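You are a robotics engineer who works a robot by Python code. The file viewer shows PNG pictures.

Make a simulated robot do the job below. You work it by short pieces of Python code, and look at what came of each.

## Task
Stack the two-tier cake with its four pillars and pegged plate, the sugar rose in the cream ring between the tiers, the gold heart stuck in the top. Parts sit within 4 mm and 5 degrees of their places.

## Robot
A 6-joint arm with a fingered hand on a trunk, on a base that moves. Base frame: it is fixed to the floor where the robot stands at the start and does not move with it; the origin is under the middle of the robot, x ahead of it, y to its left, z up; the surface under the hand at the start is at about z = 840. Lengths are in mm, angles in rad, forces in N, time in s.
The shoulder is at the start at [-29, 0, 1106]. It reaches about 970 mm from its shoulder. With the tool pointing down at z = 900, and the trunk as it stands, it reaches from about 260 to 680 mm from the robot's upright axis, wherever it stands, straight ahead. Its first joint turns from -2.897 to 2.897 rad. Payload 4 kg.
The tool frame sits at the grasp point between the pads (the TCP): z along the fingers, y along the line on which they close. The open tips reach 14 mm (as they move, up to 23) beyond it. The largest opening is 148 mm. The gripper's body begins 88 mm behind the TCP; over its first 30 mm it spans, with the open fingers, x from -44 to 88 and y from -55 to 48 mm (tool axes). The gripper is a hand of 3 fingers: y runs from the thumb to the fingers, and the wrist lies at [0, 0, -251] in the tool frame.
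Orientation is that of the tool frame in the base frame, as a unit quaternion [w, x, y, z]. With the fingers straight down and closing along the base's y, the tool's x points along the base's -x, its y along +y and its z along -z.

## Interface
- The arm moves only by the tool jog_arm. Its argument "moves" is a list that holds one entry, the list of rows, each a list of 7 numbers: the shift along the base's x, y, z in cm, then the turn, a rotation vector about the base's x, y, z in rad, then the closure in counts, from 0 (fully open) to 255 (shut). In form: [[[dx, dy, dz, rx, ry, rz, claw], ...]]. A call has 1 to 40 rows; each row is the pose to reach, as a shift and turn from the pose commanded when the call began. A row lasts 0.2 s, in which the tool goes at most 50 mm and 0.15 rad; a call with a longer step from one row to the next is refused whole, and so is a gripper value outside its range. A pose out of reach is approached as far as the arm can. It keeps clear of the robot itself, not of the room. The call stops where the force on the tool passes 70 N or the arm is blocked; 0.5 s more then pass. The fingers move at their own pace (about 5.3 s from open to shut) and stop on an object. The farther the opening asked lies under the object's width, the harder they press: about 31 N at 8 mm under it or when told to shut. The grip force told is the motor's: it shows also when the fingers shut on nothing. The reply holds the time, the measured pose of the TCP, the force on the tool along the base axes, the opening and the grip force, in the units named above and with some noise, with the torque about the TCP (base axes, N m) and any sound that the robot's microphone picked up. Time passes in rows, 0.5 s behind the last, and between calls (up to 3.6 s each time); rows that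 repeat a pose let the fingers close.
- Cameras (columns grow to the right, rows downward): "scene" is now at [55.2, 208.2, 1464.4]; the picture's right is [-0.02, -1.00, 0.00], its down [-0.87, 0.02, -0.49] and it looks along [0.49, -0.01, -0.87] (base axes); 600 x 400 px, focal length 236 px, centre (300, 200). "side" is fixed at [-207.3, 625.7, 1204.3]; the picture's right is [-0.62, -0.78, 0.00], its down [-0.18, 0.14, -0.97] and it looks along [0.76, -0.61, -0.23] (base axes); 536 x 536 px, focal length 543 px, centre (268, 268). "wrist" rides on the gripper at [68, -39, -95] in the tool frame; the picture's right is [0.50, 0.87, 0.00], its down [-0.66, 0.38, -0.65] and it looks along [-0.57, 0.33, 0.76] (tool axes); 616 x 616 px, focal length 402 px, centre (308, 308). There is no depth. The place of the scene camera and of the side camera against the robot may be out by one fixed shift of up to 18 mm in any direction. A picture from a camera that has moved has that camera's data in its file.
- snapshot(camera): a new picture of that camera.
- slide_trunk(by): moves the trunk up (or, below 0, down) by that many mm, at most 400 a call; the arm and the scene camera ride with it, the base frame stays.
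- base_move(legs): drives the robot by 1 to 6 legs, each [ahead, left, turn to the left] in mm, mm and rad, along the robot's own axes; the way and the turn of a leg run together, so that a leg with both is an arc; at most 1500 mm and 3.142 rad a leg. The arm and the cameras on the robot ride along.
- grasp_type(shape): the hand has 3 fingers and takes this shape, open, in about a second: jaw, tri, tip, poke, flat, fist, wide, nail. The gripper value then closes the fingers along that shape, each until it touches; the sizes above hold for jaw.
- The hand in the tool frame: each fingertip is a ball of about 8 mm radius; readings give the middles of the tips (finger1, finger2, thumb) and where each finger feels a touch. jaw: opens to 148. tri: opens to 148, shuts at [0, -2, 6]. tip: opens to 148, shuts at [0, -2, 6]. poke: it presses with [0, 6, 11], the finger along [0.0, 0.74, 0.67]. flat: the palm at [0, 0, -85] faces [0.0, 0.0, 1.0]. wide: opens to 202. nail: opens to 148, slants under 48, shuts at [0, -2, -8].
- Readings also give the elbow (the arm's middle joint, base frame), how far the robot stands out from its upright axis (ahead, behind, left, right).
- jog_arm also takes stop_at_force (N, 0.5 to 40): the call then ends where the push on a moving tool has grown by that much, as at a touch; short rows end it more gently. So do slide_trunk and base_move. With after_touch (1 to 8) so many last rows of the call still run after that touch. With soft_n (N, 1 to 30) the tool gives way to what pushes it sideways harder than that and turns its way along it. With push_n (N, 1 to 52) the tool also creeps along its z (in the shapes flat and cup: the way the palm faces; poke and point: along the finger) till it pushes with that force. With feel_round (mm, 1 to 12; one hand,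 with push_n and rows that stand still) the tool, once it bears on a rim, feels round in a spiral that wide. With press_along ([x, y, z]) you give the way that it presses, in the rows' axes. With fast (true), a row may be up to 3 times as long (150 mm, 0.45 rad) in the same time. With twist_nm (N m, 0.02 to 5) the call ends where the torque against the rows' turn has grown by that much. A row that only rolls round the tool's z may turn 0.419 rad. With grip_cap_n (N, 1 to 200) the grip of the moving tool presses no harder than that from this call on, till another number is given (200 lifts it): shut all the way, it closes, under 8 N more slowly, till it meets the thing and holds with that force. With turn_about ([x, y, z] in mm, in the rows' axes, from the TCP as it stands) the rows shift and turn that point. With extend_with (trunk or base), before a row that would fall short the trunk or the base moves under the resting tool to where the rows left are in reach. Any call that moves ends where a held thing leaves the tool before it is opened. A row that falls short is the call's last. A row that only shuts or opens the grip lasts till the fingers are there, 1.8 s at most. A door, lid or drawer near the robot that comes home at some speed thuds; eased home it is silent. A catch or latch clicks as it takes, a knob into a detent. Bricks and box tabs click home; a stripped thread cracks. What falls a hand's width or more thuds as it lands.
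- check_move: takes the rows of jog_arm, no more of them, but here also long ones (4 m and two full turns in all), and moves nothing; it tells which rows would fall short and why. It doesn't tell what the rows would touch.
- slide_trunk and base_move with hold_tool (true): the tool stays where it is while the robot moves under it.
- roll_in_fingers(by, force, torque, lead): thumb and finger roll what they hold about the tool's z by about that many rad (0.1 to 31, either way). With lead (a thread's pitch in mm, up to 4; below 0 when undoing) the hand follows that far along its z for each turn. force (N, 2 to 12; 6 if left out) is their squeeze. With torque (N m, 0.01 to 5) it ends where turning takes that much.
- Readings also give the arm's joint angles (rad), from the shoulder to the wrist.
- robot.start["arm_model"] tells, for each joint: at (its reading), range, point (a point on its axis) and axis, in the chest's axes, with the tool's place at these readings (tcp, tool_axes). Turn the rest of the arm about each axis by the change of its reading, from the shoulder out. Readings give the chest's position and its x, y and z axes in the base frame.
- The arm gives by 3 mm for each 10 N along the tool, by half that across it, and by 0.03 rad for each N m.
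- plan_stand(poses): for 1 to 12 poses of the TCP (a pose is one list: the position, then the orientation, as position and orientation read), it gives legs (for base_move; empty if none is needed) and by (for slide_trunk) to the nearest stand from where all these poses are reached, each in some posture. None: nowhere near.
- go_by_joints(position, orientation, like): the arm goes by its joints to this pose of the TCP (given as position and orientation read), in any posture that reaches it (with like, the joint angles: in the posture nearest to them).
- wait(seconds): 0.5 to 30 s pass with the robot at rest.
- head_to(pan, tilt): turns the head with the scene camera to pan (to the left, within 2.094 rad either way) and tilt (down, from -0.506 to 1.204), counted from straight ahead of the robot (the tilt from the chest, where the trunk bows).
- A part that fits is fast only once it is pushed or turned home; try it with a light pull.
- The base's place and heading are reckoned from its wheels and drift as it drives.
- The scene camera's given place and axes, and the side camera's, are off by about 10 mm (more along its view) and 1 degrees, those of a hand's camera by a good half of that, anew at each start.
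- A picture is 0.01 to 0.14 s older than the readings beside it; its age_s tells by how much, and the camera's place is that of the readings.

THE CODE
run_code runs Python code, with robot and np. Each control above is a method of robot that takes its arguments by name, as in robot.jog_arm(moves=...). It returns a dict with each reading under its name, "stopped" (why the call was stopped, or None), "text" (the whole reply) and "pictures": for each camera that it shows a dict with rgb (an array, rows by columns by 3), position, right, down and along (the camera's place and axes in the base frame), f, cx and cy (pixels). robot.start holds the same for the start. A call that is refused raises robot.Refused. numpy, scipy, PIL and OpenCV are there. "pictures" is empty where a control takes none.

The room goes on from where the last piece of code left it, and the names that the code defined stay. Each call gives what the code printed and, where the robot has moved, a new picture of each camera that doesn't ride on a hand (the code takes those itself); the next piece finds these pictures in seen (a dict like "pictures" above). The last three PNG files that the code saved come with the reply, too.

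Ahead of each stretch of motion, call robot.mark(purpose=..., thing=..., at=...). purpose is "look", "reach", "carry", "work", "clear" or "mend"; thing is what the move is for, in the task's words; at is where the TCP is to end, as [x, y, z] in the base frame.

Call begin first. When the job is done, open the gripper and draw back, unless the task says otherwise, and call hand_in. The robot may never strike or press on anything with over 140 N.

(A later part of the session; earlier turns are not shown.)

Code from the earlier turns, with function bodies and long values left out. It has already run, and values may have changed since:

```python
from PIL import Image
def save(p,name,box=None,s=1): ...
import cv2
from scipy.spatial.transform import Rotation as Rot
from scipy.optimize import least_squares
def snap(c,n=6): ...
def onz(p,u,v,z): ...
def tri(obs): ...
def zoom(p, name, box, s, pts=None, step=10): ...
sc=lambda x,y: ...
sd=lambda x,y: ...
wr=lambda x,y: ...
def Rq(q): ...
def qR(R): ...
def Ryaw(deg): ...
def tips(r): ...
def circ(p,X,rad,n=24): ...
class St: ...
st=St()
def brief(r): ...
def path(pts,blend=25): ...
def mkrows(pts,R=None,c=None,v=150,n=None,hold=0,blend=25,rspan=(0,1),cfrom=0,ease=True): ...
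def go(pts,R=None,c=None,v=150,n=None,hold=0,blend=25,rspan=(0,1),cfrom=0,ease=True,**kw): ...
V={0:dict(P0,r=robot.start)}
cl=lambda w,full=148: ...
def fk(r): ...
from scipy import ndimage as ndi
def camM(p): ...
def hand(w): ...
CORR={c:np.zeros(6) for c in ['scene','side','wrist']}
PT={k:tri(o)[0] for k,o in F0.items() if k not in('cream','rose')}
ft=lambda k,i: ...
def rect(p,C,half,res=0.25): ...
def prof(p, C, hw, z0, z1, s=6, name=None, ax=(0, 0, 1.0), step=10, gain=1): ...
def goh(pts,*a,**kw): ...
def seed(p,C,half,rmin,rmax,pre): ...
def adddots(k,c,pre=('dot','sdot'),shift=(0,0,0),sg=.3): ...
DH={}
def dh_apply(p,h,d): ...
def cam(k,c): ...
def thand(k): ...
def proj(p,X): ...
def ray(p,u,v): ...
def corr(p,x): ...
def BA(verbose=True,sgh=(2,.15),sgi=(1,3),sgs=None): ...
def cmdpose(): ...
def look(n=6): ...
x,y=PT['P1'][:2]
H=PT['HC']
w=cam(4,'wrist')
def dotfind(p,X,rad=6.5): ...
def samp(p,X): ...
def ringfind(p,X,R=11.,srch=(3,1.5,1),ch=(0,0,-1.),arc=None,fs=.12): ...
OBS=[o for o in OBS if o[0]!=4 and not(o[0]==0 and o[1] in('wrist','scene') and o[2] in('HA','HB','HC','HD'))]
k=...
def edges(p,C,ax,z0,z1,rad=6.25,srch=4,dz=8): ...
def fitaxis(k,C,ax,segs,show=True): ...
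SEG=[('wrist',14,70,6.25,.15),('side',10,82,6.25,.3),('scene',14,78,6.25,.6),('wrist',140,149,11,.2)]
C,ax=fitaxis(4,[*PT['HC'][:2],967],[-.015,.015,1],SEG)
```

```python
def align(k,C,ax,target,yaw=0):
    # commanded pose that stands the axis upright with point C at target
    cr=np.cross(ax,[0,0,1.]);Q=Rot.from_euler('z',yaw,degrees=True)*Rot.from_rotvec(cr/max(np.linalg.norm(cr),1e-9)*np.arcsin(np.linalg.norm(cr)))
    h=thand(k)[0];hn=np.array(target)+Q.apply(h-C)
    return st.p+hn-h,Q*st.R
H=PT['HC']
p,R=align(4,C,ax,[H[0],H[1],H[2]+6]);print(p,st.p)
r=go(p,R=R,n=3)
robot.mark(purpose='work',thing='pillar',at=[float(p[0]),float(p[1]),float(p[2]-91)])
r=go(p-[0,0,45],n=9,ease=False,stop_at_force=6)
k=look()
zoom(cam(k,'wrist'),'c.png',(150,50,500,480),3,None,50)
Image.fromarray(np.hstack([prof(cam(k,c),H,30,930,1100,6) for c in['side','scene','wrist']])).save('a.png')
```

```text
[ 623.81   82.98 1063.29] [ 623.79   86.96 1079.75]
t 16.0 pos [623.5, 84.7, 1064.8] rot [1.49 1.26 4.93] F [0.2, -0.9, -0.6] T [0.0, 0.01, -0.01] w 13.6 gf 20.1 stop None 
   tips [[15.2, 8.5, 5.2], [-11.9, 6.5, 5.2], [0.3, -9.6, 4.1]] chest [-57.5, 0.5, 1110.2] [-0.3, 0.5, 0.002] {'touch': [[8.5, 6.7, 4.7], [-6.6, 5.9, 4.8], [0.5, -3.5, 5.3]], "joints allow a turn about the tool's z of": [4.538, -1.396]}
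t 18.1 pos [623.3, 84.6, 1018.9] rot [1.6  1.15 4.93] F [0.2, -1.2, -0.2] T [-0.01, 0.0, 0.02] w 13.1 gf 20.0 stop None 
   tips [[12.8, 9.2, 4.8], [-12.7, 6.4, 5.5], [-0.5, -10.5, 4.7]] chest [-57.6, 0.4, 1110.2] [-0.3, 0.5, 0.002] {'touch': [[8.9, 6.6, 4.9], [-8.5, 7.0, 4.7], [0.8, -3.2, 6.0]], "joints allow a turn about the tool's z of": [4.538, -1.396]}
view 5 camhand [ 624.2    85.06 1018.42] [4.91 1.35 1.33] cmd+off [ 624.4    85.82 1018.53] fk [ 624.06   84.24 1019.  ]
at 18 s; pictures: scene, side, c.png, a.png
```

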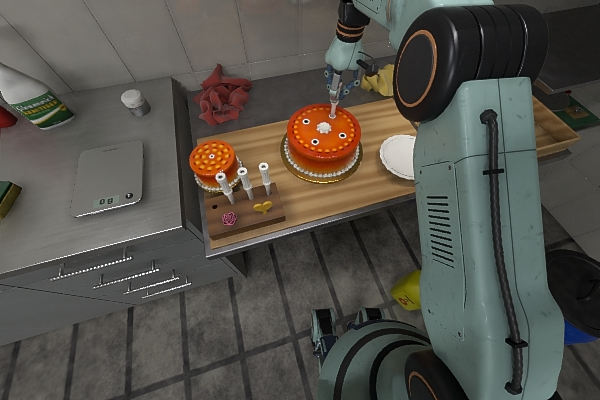

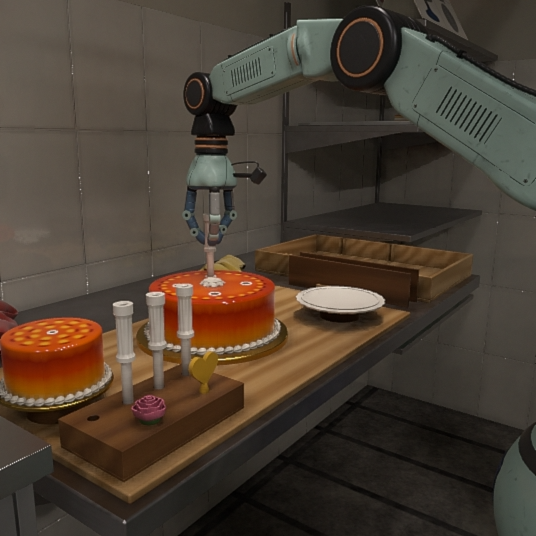

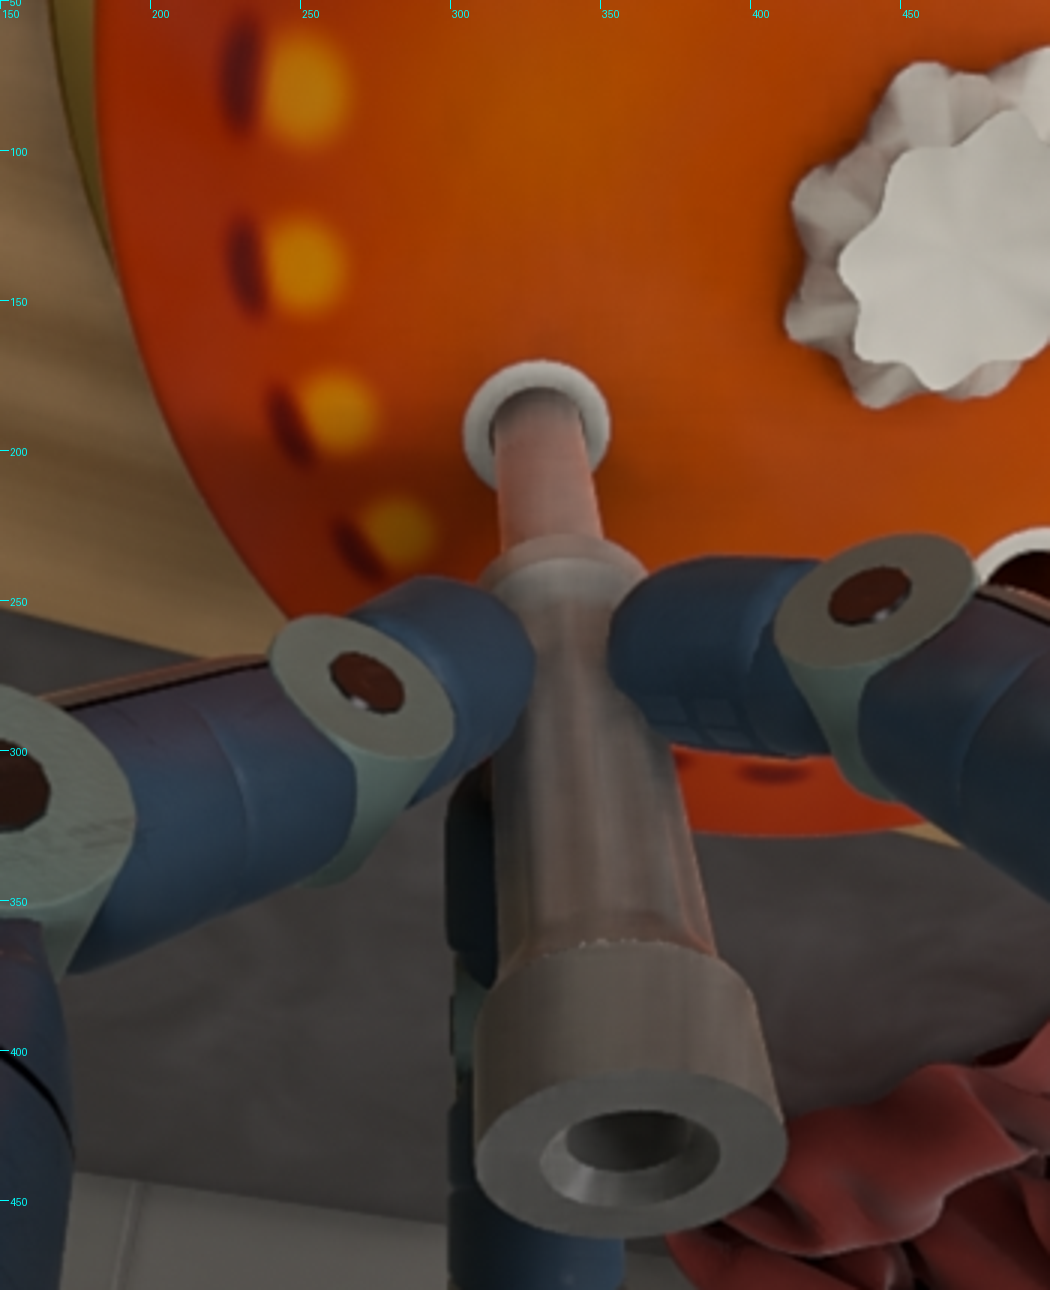

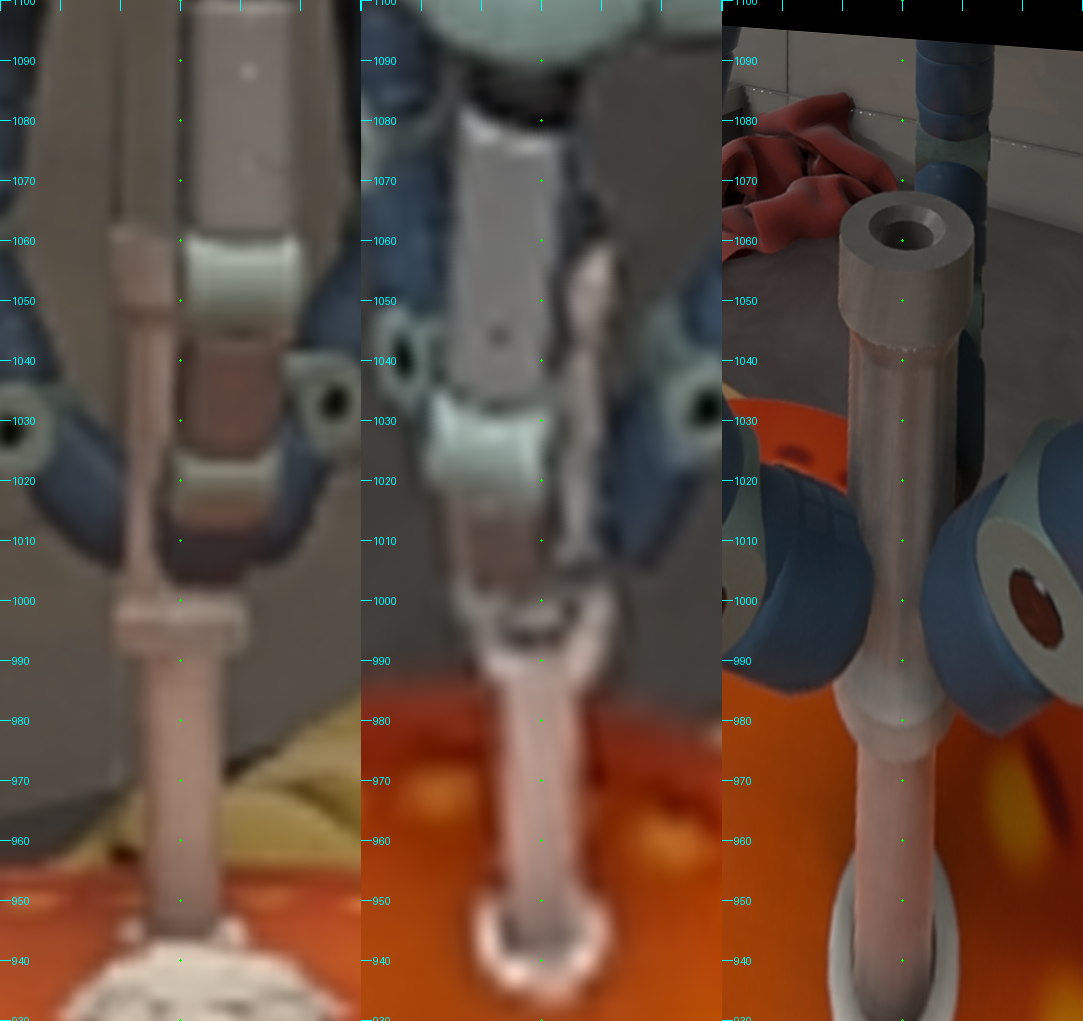

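```python
def down(ds,**kw):
    rows=[[0,0,-float(d)/10,0,0,0,float(st.c)] for d in ds]
    r=robot.jog_arm(moves=[rows],**kw);st.r=r
    if r['stopped']: st.p=cmdpose()-CO
    else: st.p=st.p-[0,0,ds[-1]]
    brief(r);print('   cmd',st.p);return r
CO=cmdpose()-st.p;print(CO)
r=down([5,10,15,20,25,30,35,39,42,44,45.5,47,48.5,50],stop_at_force=7)
k=look()
zoom(cam(k,'wrist'),'c.png',(150,50,500,480),3,None,50)
Image.fromarray(np.hstack([prof(cam(k,c),H,30,930,1050,6) for c in['side','scene','wrist']])).save('a.png')
```

```text
[0.06 1.34 1.2 ]
t 21.4 pos [623.0, 84.3, 972.7] rot [1.49 1.03 4.93] F [1.1, 1.0, 5.5] T [0.04, -0.03, 0.01] w 14.8 gf 20.3 stop None 
   tips [[14.3, 5.6, 4.3], [-12.1, 9.0, 4.7], [0.6, -10.1, 4.4]] chest [-57.9, 0.4, 1110.2] [-0.3, 0.5, 0.002] {'touch': [[9.0, 6.4, 3.8], [-6.5, 6.7, 5.6], [-1.2, -4.9, 4.8]], "joints allow a turn about the tool's z of": [4.538, -1.396]}
   cmd [623.81  82.98 968.29]
view 6 camhand [625.52  86.27 971.27] [4.88 1.5  1.03] cmd+off [624.4   85.82 968.53] fk [624.17  85.57 971.01]
at 21 s; pictures: scene, side, c.png, a.png
```

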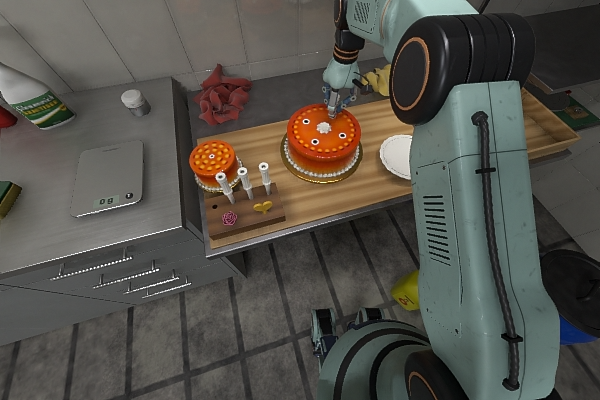

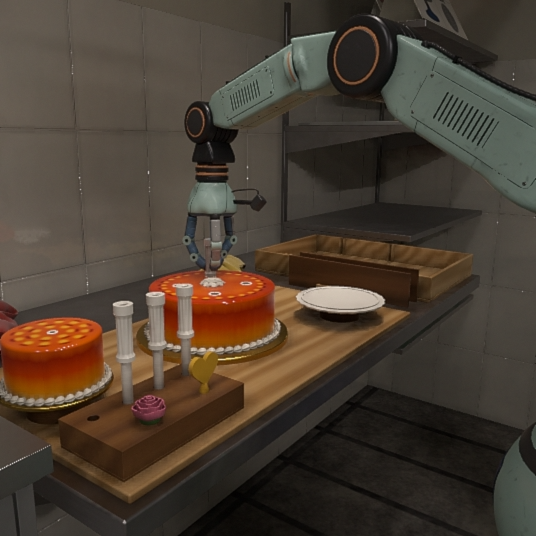

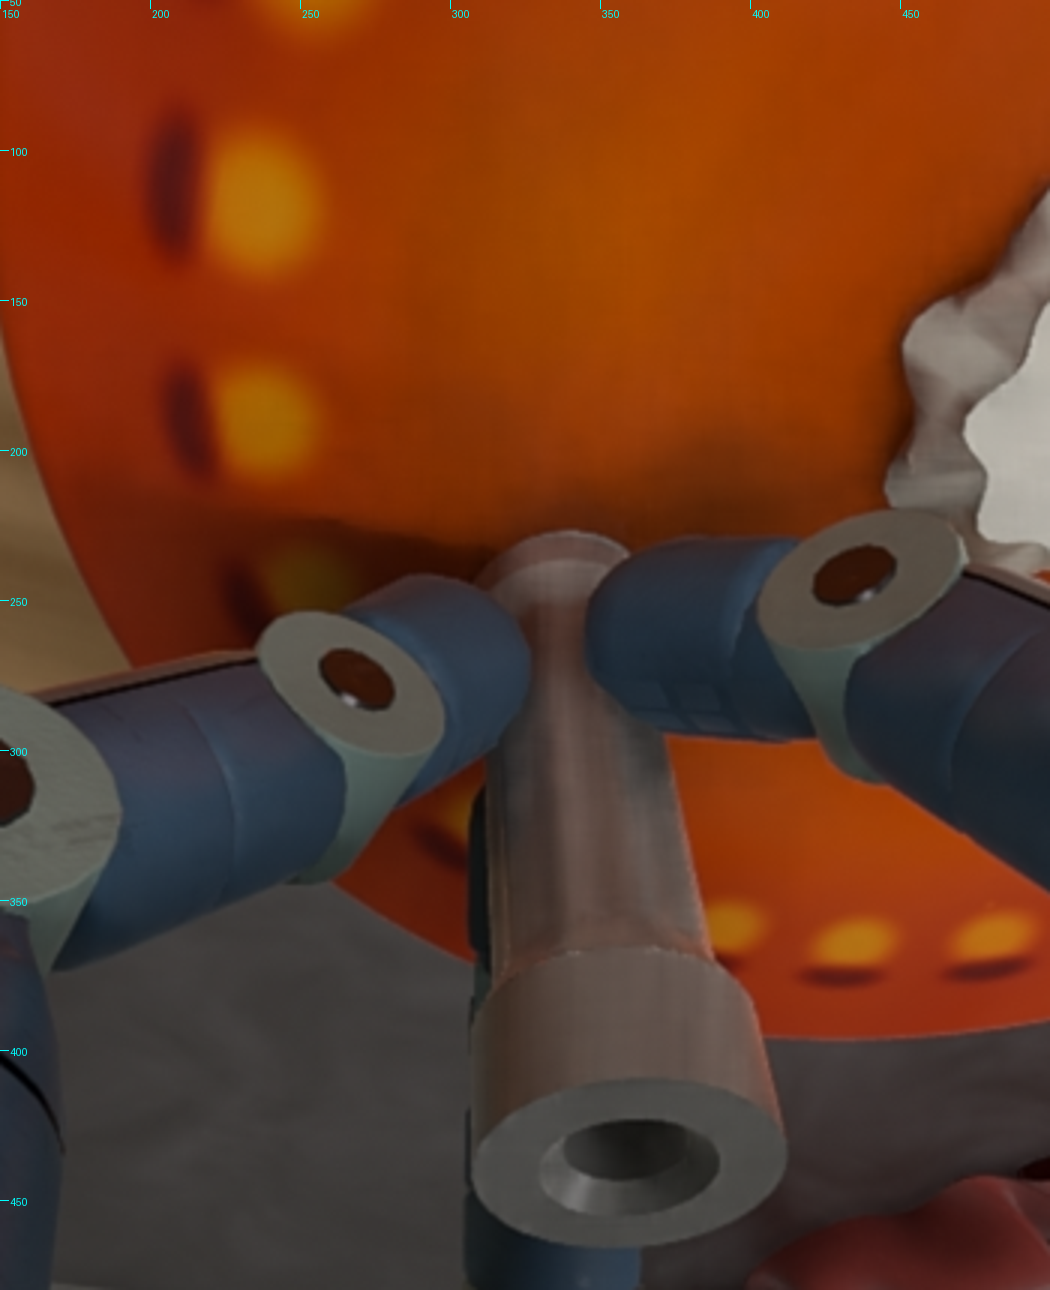

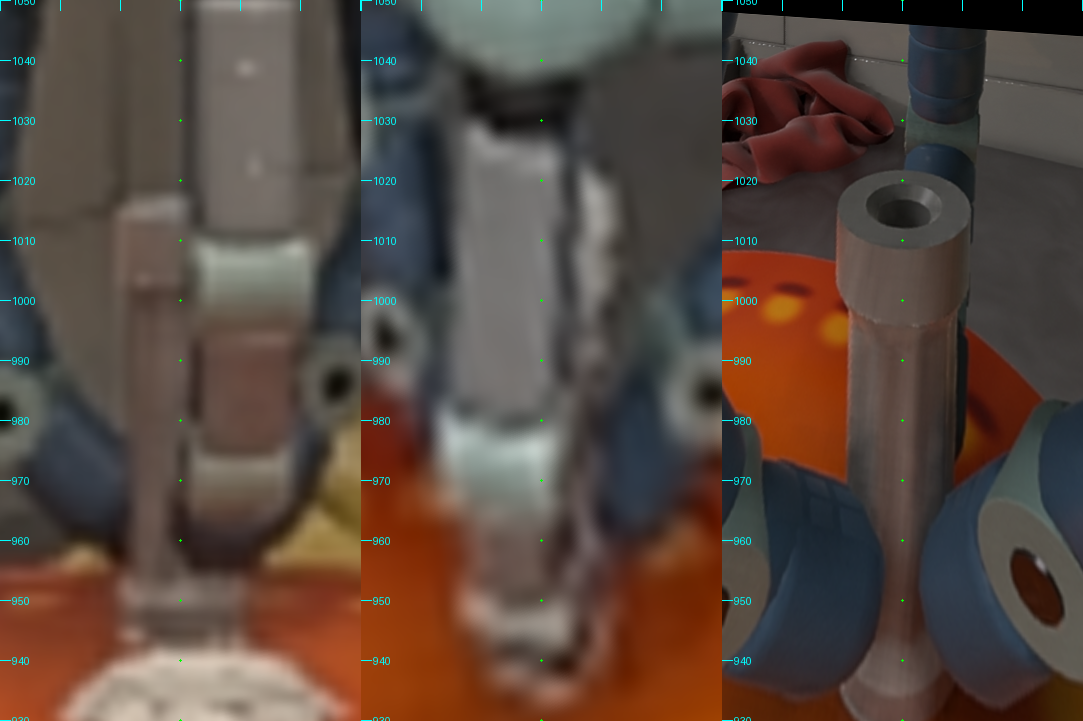

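```python
def release(w=44,thing='pillar',dz=2.5,full=148):
    robot.mark(purpose='clear',thing=thing,at=[float(a) for a in st.p+[0,0,70]])
    return go(st.p+[0,0,dz],c=cl(w,full),n=1,hold=4,ease=False)
def fetch(n,yaw=-35,zc=1075):
    x,y=PT[n][:2]+[1.,1.2]
    robot.mark(purpose='reach',thing='pillar',at=[float(x),float(y),969])
    h=st.p+st.off
    r=goh([[h[0],h[1],zc],[x,y,zc],[x,y,969]],R=Ryaw(yaw),c=cl(44),n=20,blend=40,rspan=(.2,.75))
    assert not r['stopped']
    r=goh([x,y,969],c=255,n=1,hold=1,grip_cap_n=20)
    return r
def carry(hn,yaw=20,zc=1150):
    H=PT[hn];h=st.p+st.off
    robot.mark(purpose='carry',thing='pillar',at=[float(H[0]),float(H[1]),972])
    r=goh([[h[0],h[1],zc],[H[0]-15,H[1]+20,zc],[H[0],H[1],1078]],R=Ryaw(yaw),n=23,blend=55,rspan=(.2,.9),hold=1)
    return r
def locwrist(k,holes='ABCD',pre=('dot',)):
    for it in range(2):
        w=cam(k,'wrist');O=[]
        for n in holes:
            n='H'+n;uv=proj(w,PT[n])
            if uv.min()<12 or uv.max()>604: continue
            try: X,R_=ringfind(w,PT[n])
            except Exception: continue
            if ringfind.q>.7 and abs(R_-10.7)<.35: O.append((n,proj(w,X),.25))
        for n in PT:
            if n.startswith(pre) and (PT[n]-w['position'])@w['along']>20:
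                X=dotfind(w,PT[n])
                if X is not None and np.linalg.norm(X-PT[n])<4: O.append((n,proj(w,X),.6))
        if not O: print('no features');return
        p0=corr(V[k]['wrist'],CORR['wrist']);h=hand(V[k]['wrist']);d0=np.r_[fk(V[k]['r'])[0]+[-.5,.5,-.7]-h[0],0,0,0]*.7
        XX=np.array([PT[o[0]] for o in O]);UV=np.array([o[1] for o in O]);SG=np.array([o[2] for o in O])[:,None]
        s=least_squares(lambda d:np.r_[((proj(dh_apply(p0,h,d),XX)-UV)/SG).ravel(),(d-d0)/[1,1,.7,.1,.1,.1]],DH[k],loss='soft_l1');DH[k]=s.x
    print('loc',[o[0] for o in O if o[0][0]=='H'],len(O),'rms',np.sqrt((s.fun**2).mean()).round(2),'true',thand(k)[0],'true-cmd',thand(k)[0]-V[k]['cmd'])
def measure(hn,holes):
    k=look();locwrist(k,holes);h=thand(k)[0]
    C,ax=fitaxis(k,h-[0,0,112.3],[0,0,1],SEG);print(PT[hn])
    Image.fromarray(np.hstack([prof(cam(k,c),C,30,930,1130,6,ax=ax) for c in['side','scene','wrist']])).save('a.png')
    zoom(cam(k,'wrist'),'c.png',(0,0,616,616),2,[proj(cam(k,'wrist'),PT[n]) for n in PT if n[0]=='H' or n.startswith('dot')],50)
    return k,C,ax
r=release()
assert r['width']>36
r=fetch('P2')
assert 10<r['width']<20
r=carry('HB')
k,C,ax=measure('HB','ABD')
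```

```text
t 22.6 pos [622.9, 84.3, 971.2] rot [1.49 1.38 4.93] F [-0.1, 0.0, -0.4] T [0.04, -0.01, 0.01] w 44.6 gf 0.0 stop None 
   tips [[26.1, 14.5, 6.5], [-25.8, 16.1, 5.6], [-0.2, -29.7, 5.7]] chest [-57.6, 0.4, 1110.2] [-0.3, 0.5, 0.002] {'mean force': [0.04, -0.22, 0.71], "joints allow a turn about the tool's z of": [4.538, -1.396]}
t 27.0 pos [358.8, 374.4, 968.8] rot [  0.12  -0.23 -34.91] F [1.3, -0.1, 0.2] T [-0.01, 0.02, 0.03] w 44.4 gf 0.0 stop None 
   tips [[26.1, 14.5, 6.5], [-25.8, 16.1, 5.6], [-0.2, -29.7, 5.7]] chest [-57.7, 0.4, 1110.2] [-0.3, 0.5, 0.002] {"joints allow a turn about the tool's z of": [2.967, -2.793]}
t 28.8 pos [359.0, 374.4, 968.8] rot [  0.12  -0.23 -34.91] F [0.2, 0.1, 1.0] T [-0.02, -0.01, -0.01] w 13.8 gf 19.5 stop None 
   tips [[13.2, 7.3, 4.9], [-11.2, 5.8, 4.8], [0.4, -13.1, 5.4]] chest [-57.6, 0.4, 1110.2] [-0.3, 0.5, 0.002] {'mean force': [0.04, 0.2, -0.02], 'touch': [[8.8, 5.5, 4.5], [-7.3, 4.2, 4.9], [0.1, -7.4, 4.8]], "joints allow a turn about the tool's z of": [2.967, -2.793]}
t 33.8 pos [541.6, 64.7, 1077.7] rot [-0.23  0.12 20.04] F [-0.4, -1.3, 0.9] T [0.0, 0.0, -0.01] w 13.7 gf 19.8 stop None 
   tips [[13.2, 7.3, 4.9], [-10.6, 5.5, 4.5], [0.4, -13.1, 5.4]] chest [-57.6, 0.4, 1110.2] [-0.3, 0.5, 0.002] {'touch': [[8.7, 5.0, 5.0], [-6.9, 3.9, 5.6], [0.7, -8.0, 4.2]], "joints allow a turn about the tool's z of": [4.712, -1.222]}
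view 7 camhand [ 542.06   64.56 1076.89] [20.   -0.24  0.07] cmd+off [ 542.48   66.22 1078.  ] fk [ 542.25   65.25 1078.  ]
loc ['HA', 'HB'] 14 rms 0.46 true [ 542.74   64.59 1077.32] true-cmd [ 0.85  1.21 -0.43]
wrist [-1.07 -0.06 -0.06 -0.06  0.04  0.04  0.05  0.07]
side [-0.08 -0.17 -0.21  0.15  0.26 -0.13  0.08 -0.11 -1.05]
scene [ 0.38  0.59  0.14  1.15 -0.49  1.12  0.48 -0.01]
tip [542.58  64.93 965.02] lean deg [-0.56 -0.  ]
[542.48  66.22 944.72]
at 34 s; pictures: scene, side, a.png, c.png
```

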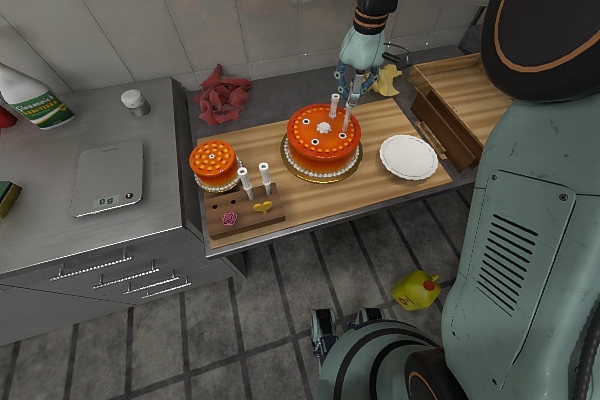

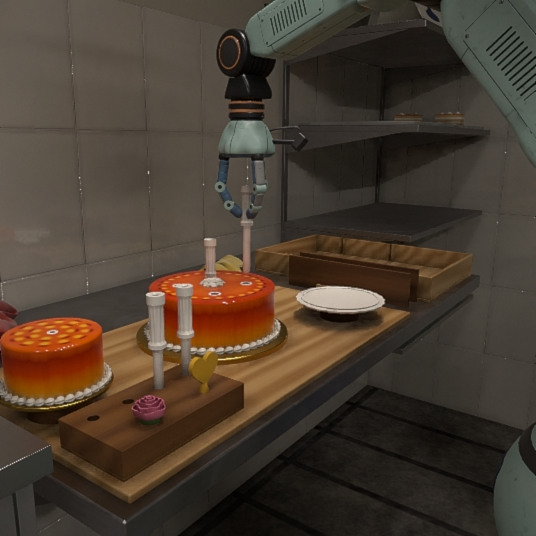

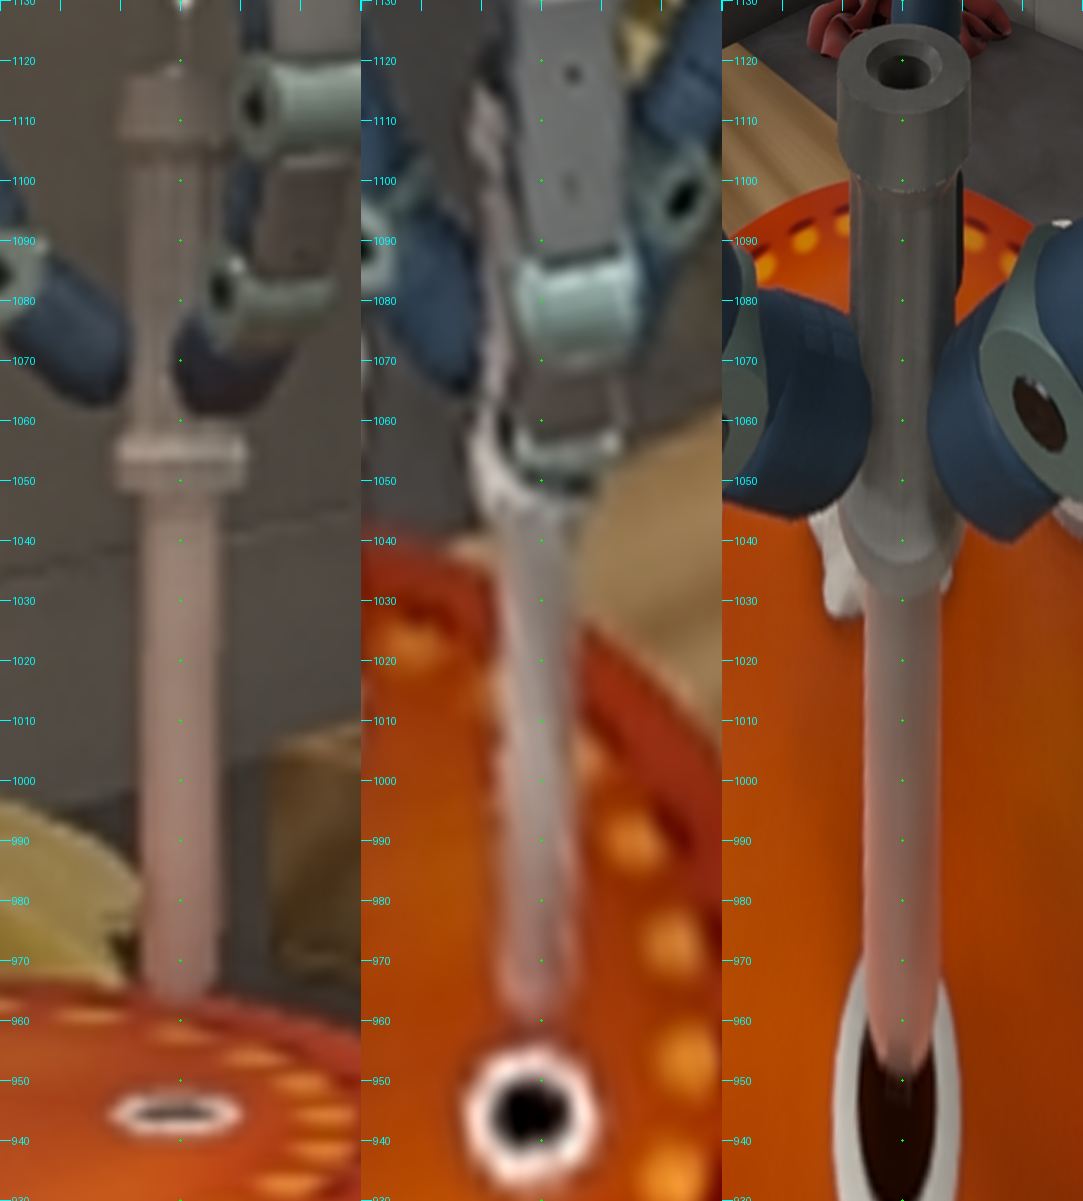

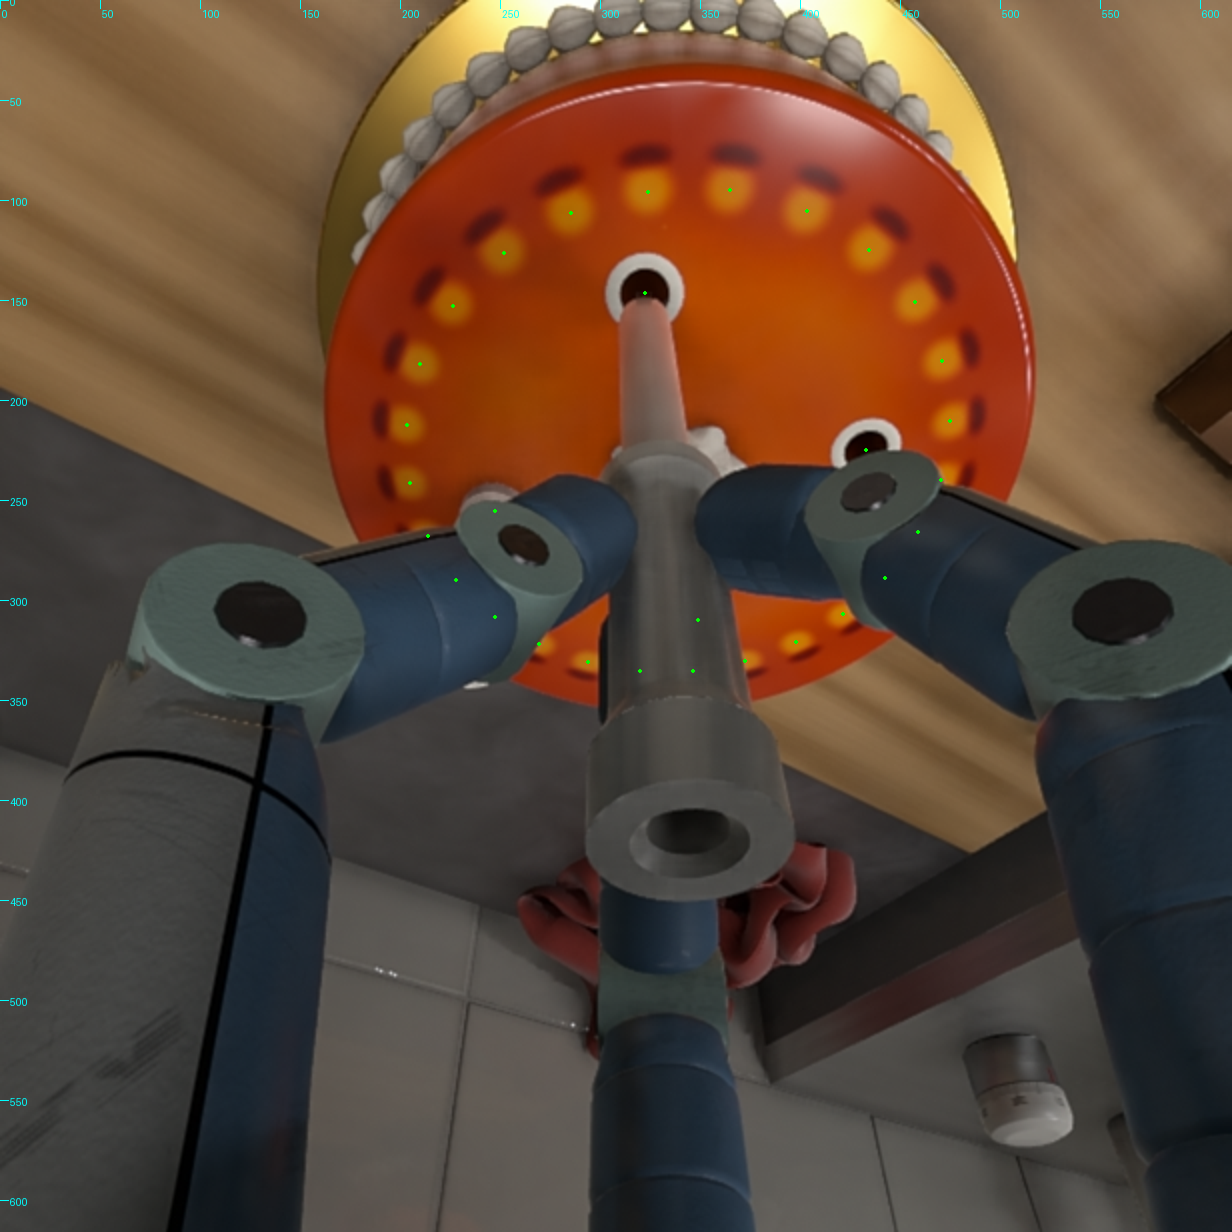

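```python
def insert(k,C,ax,hn):
    H=PT[hn]
    p,R=align(k,C,ax,[H[0],H[1],H[2]+6])
    r=go(p,R=R,n=3)
    robot.mark(purpose='work',thing='pillar',at=[float(p[0]),float(p[1]),float(p[2]-92)])
    r=down(list(range(5,86,5))+[88,90,91.5,93,94.5],stop_at_force=7)
    k=look()
    Image.fromarray(np.hstack([prof(cam(k,c),H,30,930,1050,6) for c in['side','scene','wrist']])).save('a.png')
    return r
C[2]=963
r=insert(k,C,ax,'HB')
k=max(V)
CC=np.mean([PT[n] for n in('HA','HB','HC','HD')],0);print(CC,np.mean([PT[n] for n in PT if n.startswith('dot')],0))
Image.fromarray(np.vstack([np.hstack([prof(cam(0,'side'),CC,30,930,970,10),prof(cam(k,'side'),PT['rose'],30,878,918,10)]),np.hstack([rect(cam(4,'wrist'),CC,30,.1)[0],rect(cam(2,'wrist'),np.r_[PT['rose'][:2],902],30,.1)[0]])])).save('b.png')
```

```text
t 34.9 pos [543.2, 66.4, 1068.0] rot [-0.12  0.69 20.04] F [-0.4, -0.6, -0.3] T [-0.01, -0.02, 0.02] w 13.7 gf 19.7 stop None 
   tips [[13.2, 7.3, 4.9], [-11.3, 7.6, 5.2], [0.4, -13.1, 5.4]] chest [-57.7, 0.4, 1110.2] [-0.3, 0.5, 0.002] {'touch': [[8.4, 4.4, 5.3], [-7.5, 4.0, 4.6], [-0.2, -8.2, 5.0]], "joints allow a turn about the tool's z of": [4.712, -1.222]}
t 39.5 pos [542.0, 67.0, 974.2] rot [-0.12  0.46 20.04] F [-0.5, -0.9, 7.2] T [0.0, 0.0, 0.01] w 13.9 gf 19.9 stop None 
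   tips [[13.2, 7.3, 4.9], [-11.0, 6.0, 6.1], [0.4, -13.1, 5.4]] chest [-58.1, 0.3, 1110.3] [-0.3, 0.5, 0.002] {'touch': [[9.0, 5.6, 4.7], [-7.2, 3.7, 4.7], [-0.3, -8.0, 5.6]], "joints allow a turn about the tool's z of": [4.712, -1.222]}
   cmd [542.91  64.67 970.97]
view 8 camhand [543.37  67.45 973.74] [20.04 -0.2   0.39] cmd+off [543.49  67.51 971.22] fk [544.04  66.48 974.12]
[571.91 118.51 944.67] [572.01 118.58 944.75]
at 40 s; pictures: scene, side, a.png, b.png
```

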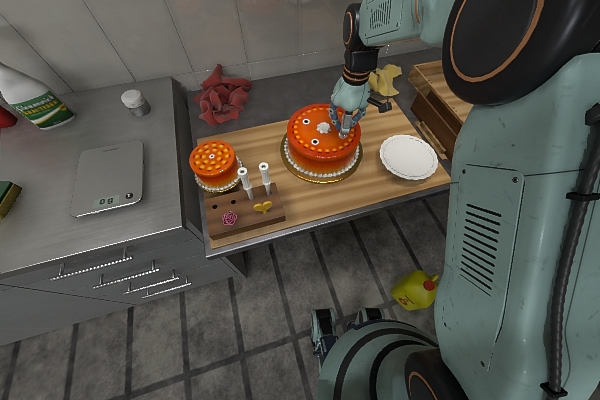

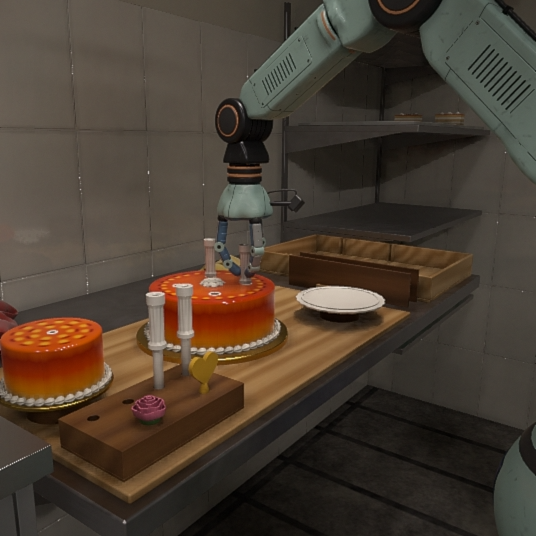

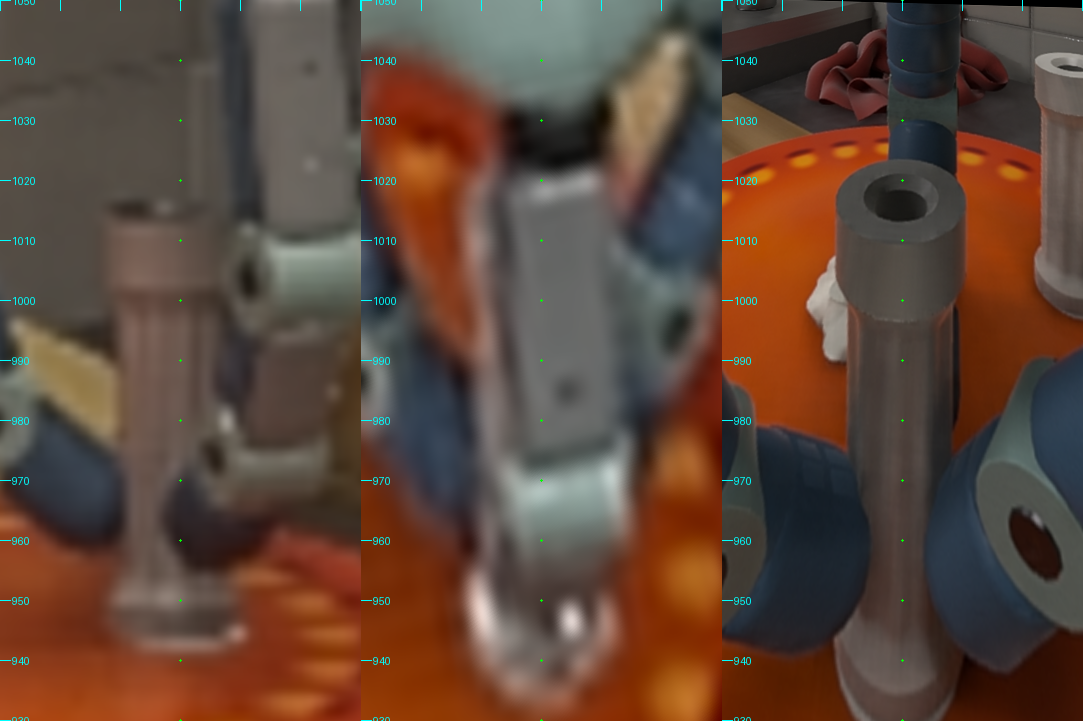

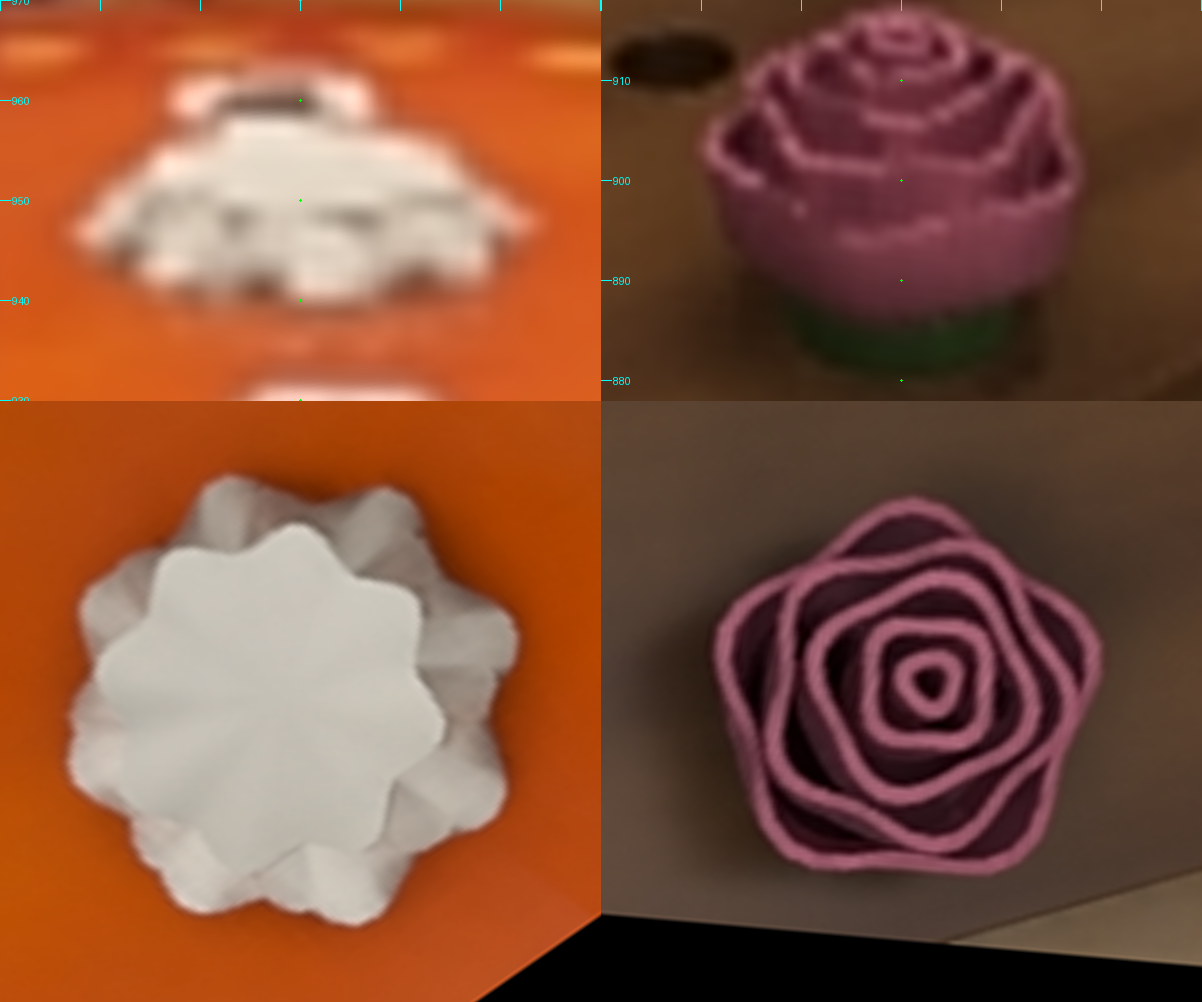

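```python
r=release();assert r['width']>36
x,y=303+.6,374.6+1.2
robot.mark(purpose='reach',thing='sugar rose',at=[x,y,906])
h=st.p+st.off
r=goh([[h[0],h[1],1070],[x,y,1070],[x,y,906]],R=Ryaw(-15),c=cl(58),cfrom=.2,n=21,blend=40,rspan=(.2,.7))
k=look()
zoom(cam(k,'wrist'),'c.png',(0,0,616,616),2,None,50)
prof(cam(k,'side'),PT['rose'],70,870,1000,7,'a.png');
```

```text
t 40.6 pos [541.8, 66.9, 974.0] rot [-0.12  0.58 20.04] F [-0.2, -0.6, -0.2] T [0.01, 0.01, 0.04] w 46.1 gf 0.0 stop None 
   tips [[24.9, 15.5, 6.0], [-25.5, 14.4, 6.5], [0.1, -29.7, 5.0]] chest [-57.6, 0.4, 1110.2] [-0.3, 0.5, 0.002] {'mean force': [0.33, 0.22, 0.75], "joints allow a turn about the tool's z of": [4.712, -1.222]}
t 45.2 pos [303.3, 373.4, 906.3] rot [  0.11  -0.23 -14.82] F [0.1, -0.9, 0.8] T [0.0, 0.0, 0.04] w 59.0 gf 0.0 stop None 
   tips [[31.5, 17.9, 5.3], [-32.1, 17.9, 6.1], [-0.7, -36.7, 4.4]] chest [-57.5, 0.4, 1110.2] [-0.3, 0.5, 0.002] {"joints allow a turn about the tool's z of": [3.316, -2.618]}
view 9 camhand [303.86 373.86 907.53] [-14.84   0.02  -0.17] cmd+off [303.6 375.8 906. ] fk [303.01 375.1  906.54]
at 45 s; pictures: scene, side, c.png, a.png
```

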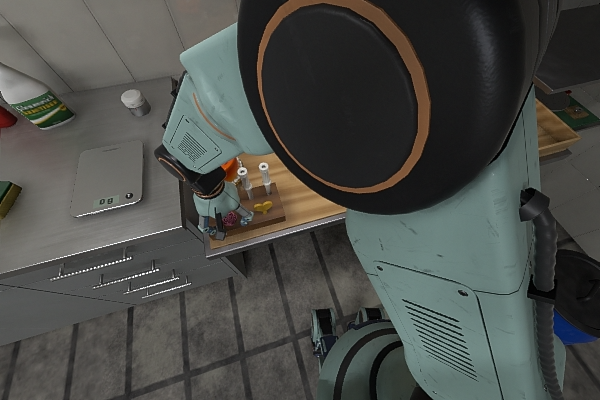

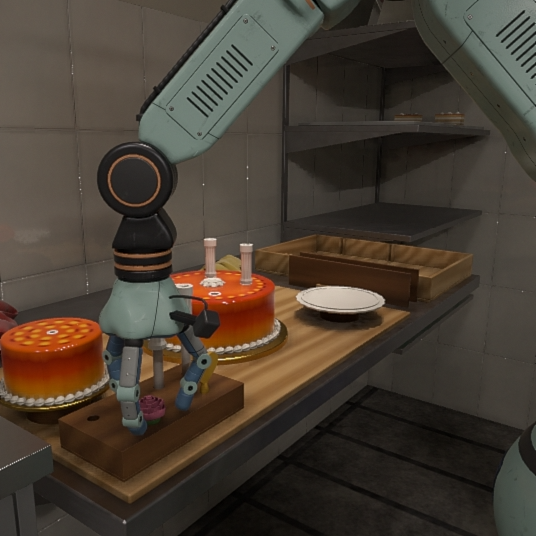

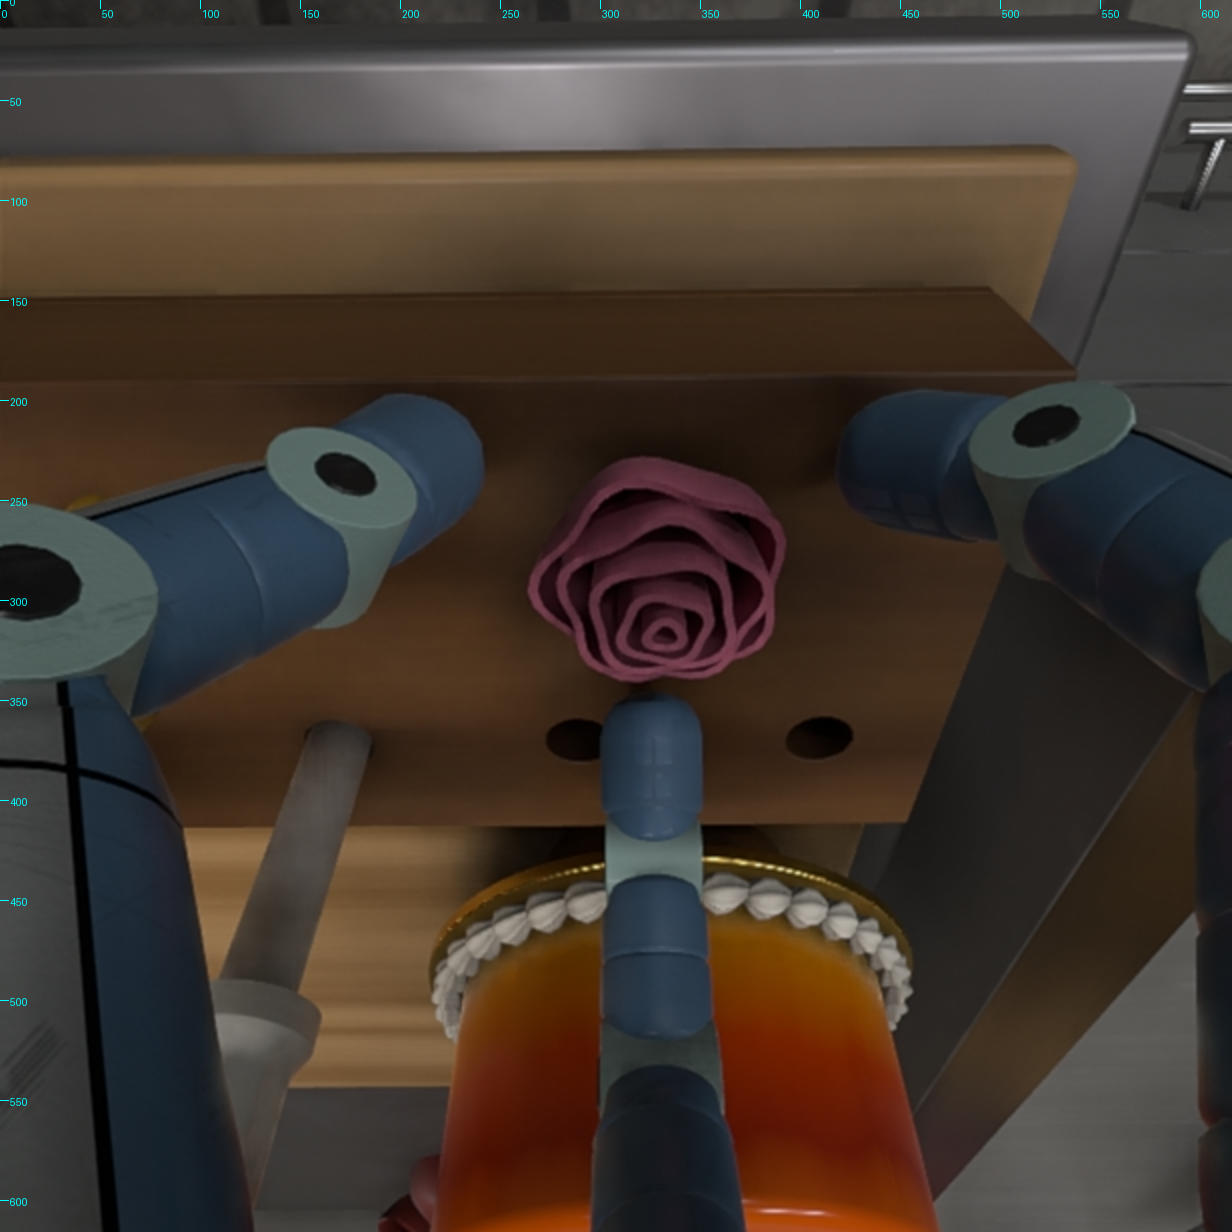

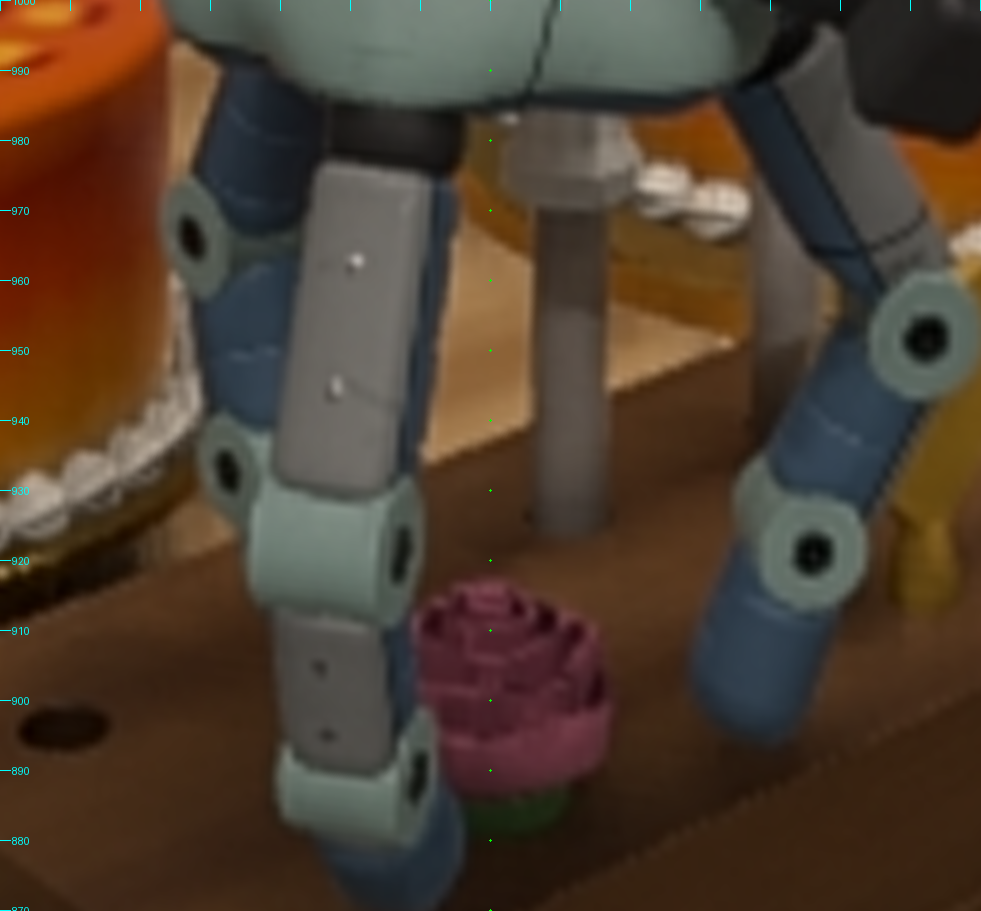

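```python
r=goh([x,y,905.5],c=255,n=1,hold=3,grip_cap_n=5)
if 'touch' in r and r['gripper_force']>3:
    robot.mark(purpose='carry',thing='sugar rose',at=[float(CC[0]),float(CC[1]),973])
    r=goh([[x,y,1085],[CC[0],CC[1]+1.5,1085],[CC[0],CC[1]+1.5,1012]],R=Ryaw(16),n=22,blend=45,rspan=(.25,.8),hold=1)
k=look();locwrist(k,'AD')
zoom(cam(k,'wrist'),'c.png',(0,0,616,616),2,[proj(cam(k,'wrist'),PT[n]) for n in PT if n[0]=='H' or n.startswith('dot')],50)
Image.fromarray(np.hstack([prof(cam(k,c),CC,35,930,1050,6) for c in['side','scene','wrist']])).save('a.png')
```

```text
t 47.4 pos [302.1, 373.9, 905.9] rot [  0.11  -0.23 -14.82] F [1.2, 0.5, 0.1] T [-0.02, -0.01, 0.0] w 32.9 gf 5.1 stop None 
   tips [[20.0, 11.9, 4.2], [-20.5, 11.8, 5.0], [0.2, -24.4, 4.7]] chest [-57.6, 0.4, 1110.2] [-0.3, 0.5, 0.002] {'mean force': [-0.15, -0.04, -0.01], 'touch': [[15.9, 8.1, 4.9], [-15.9, 8.5, 5.5], [-0.4, -17.0, 5.3]], "joints allow a turn about the tool's z of": [3.316, -2.618]}
t 52.1 pos [571.4, 118.6, 1012.0] rot [ 0.23 -0.11 16.1 ] F [0.1, -0.9, -0.5] T [0.02, 0.0, 0.03] w 33.0 gf 4.7 stop None 
   tips [[20.0, 11.9, 4.2], [-20.5, 11.8, 5.0], [0.2, -24.4, 4.7]] chest [-57.6, 0.4, 1110.2] [-0.3, 0.5, 0.002] {'touch': [[15.1, 7.6, 5.6], [-14.9, 9.0, 4.6], [0.3, -17.7, 5.0]], "joints allow a turn about the tool's z of": [4.538, -1.222]}
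view 10 camhand [ 572.69  119.48 1010.42] [16.03  0.22 -0.1 ] cmd+off [ 571.91  120.01 1012.  ] fk [ 572.66  119.86 1011.86]
loc ['HA'] 10 rms 0.29 true [ 572.86  119.83 1011.1 ] true-cmd [ 1.53  2.66 -0.65]
at 52 s; pictures: scene, side, c.png, a.png
```

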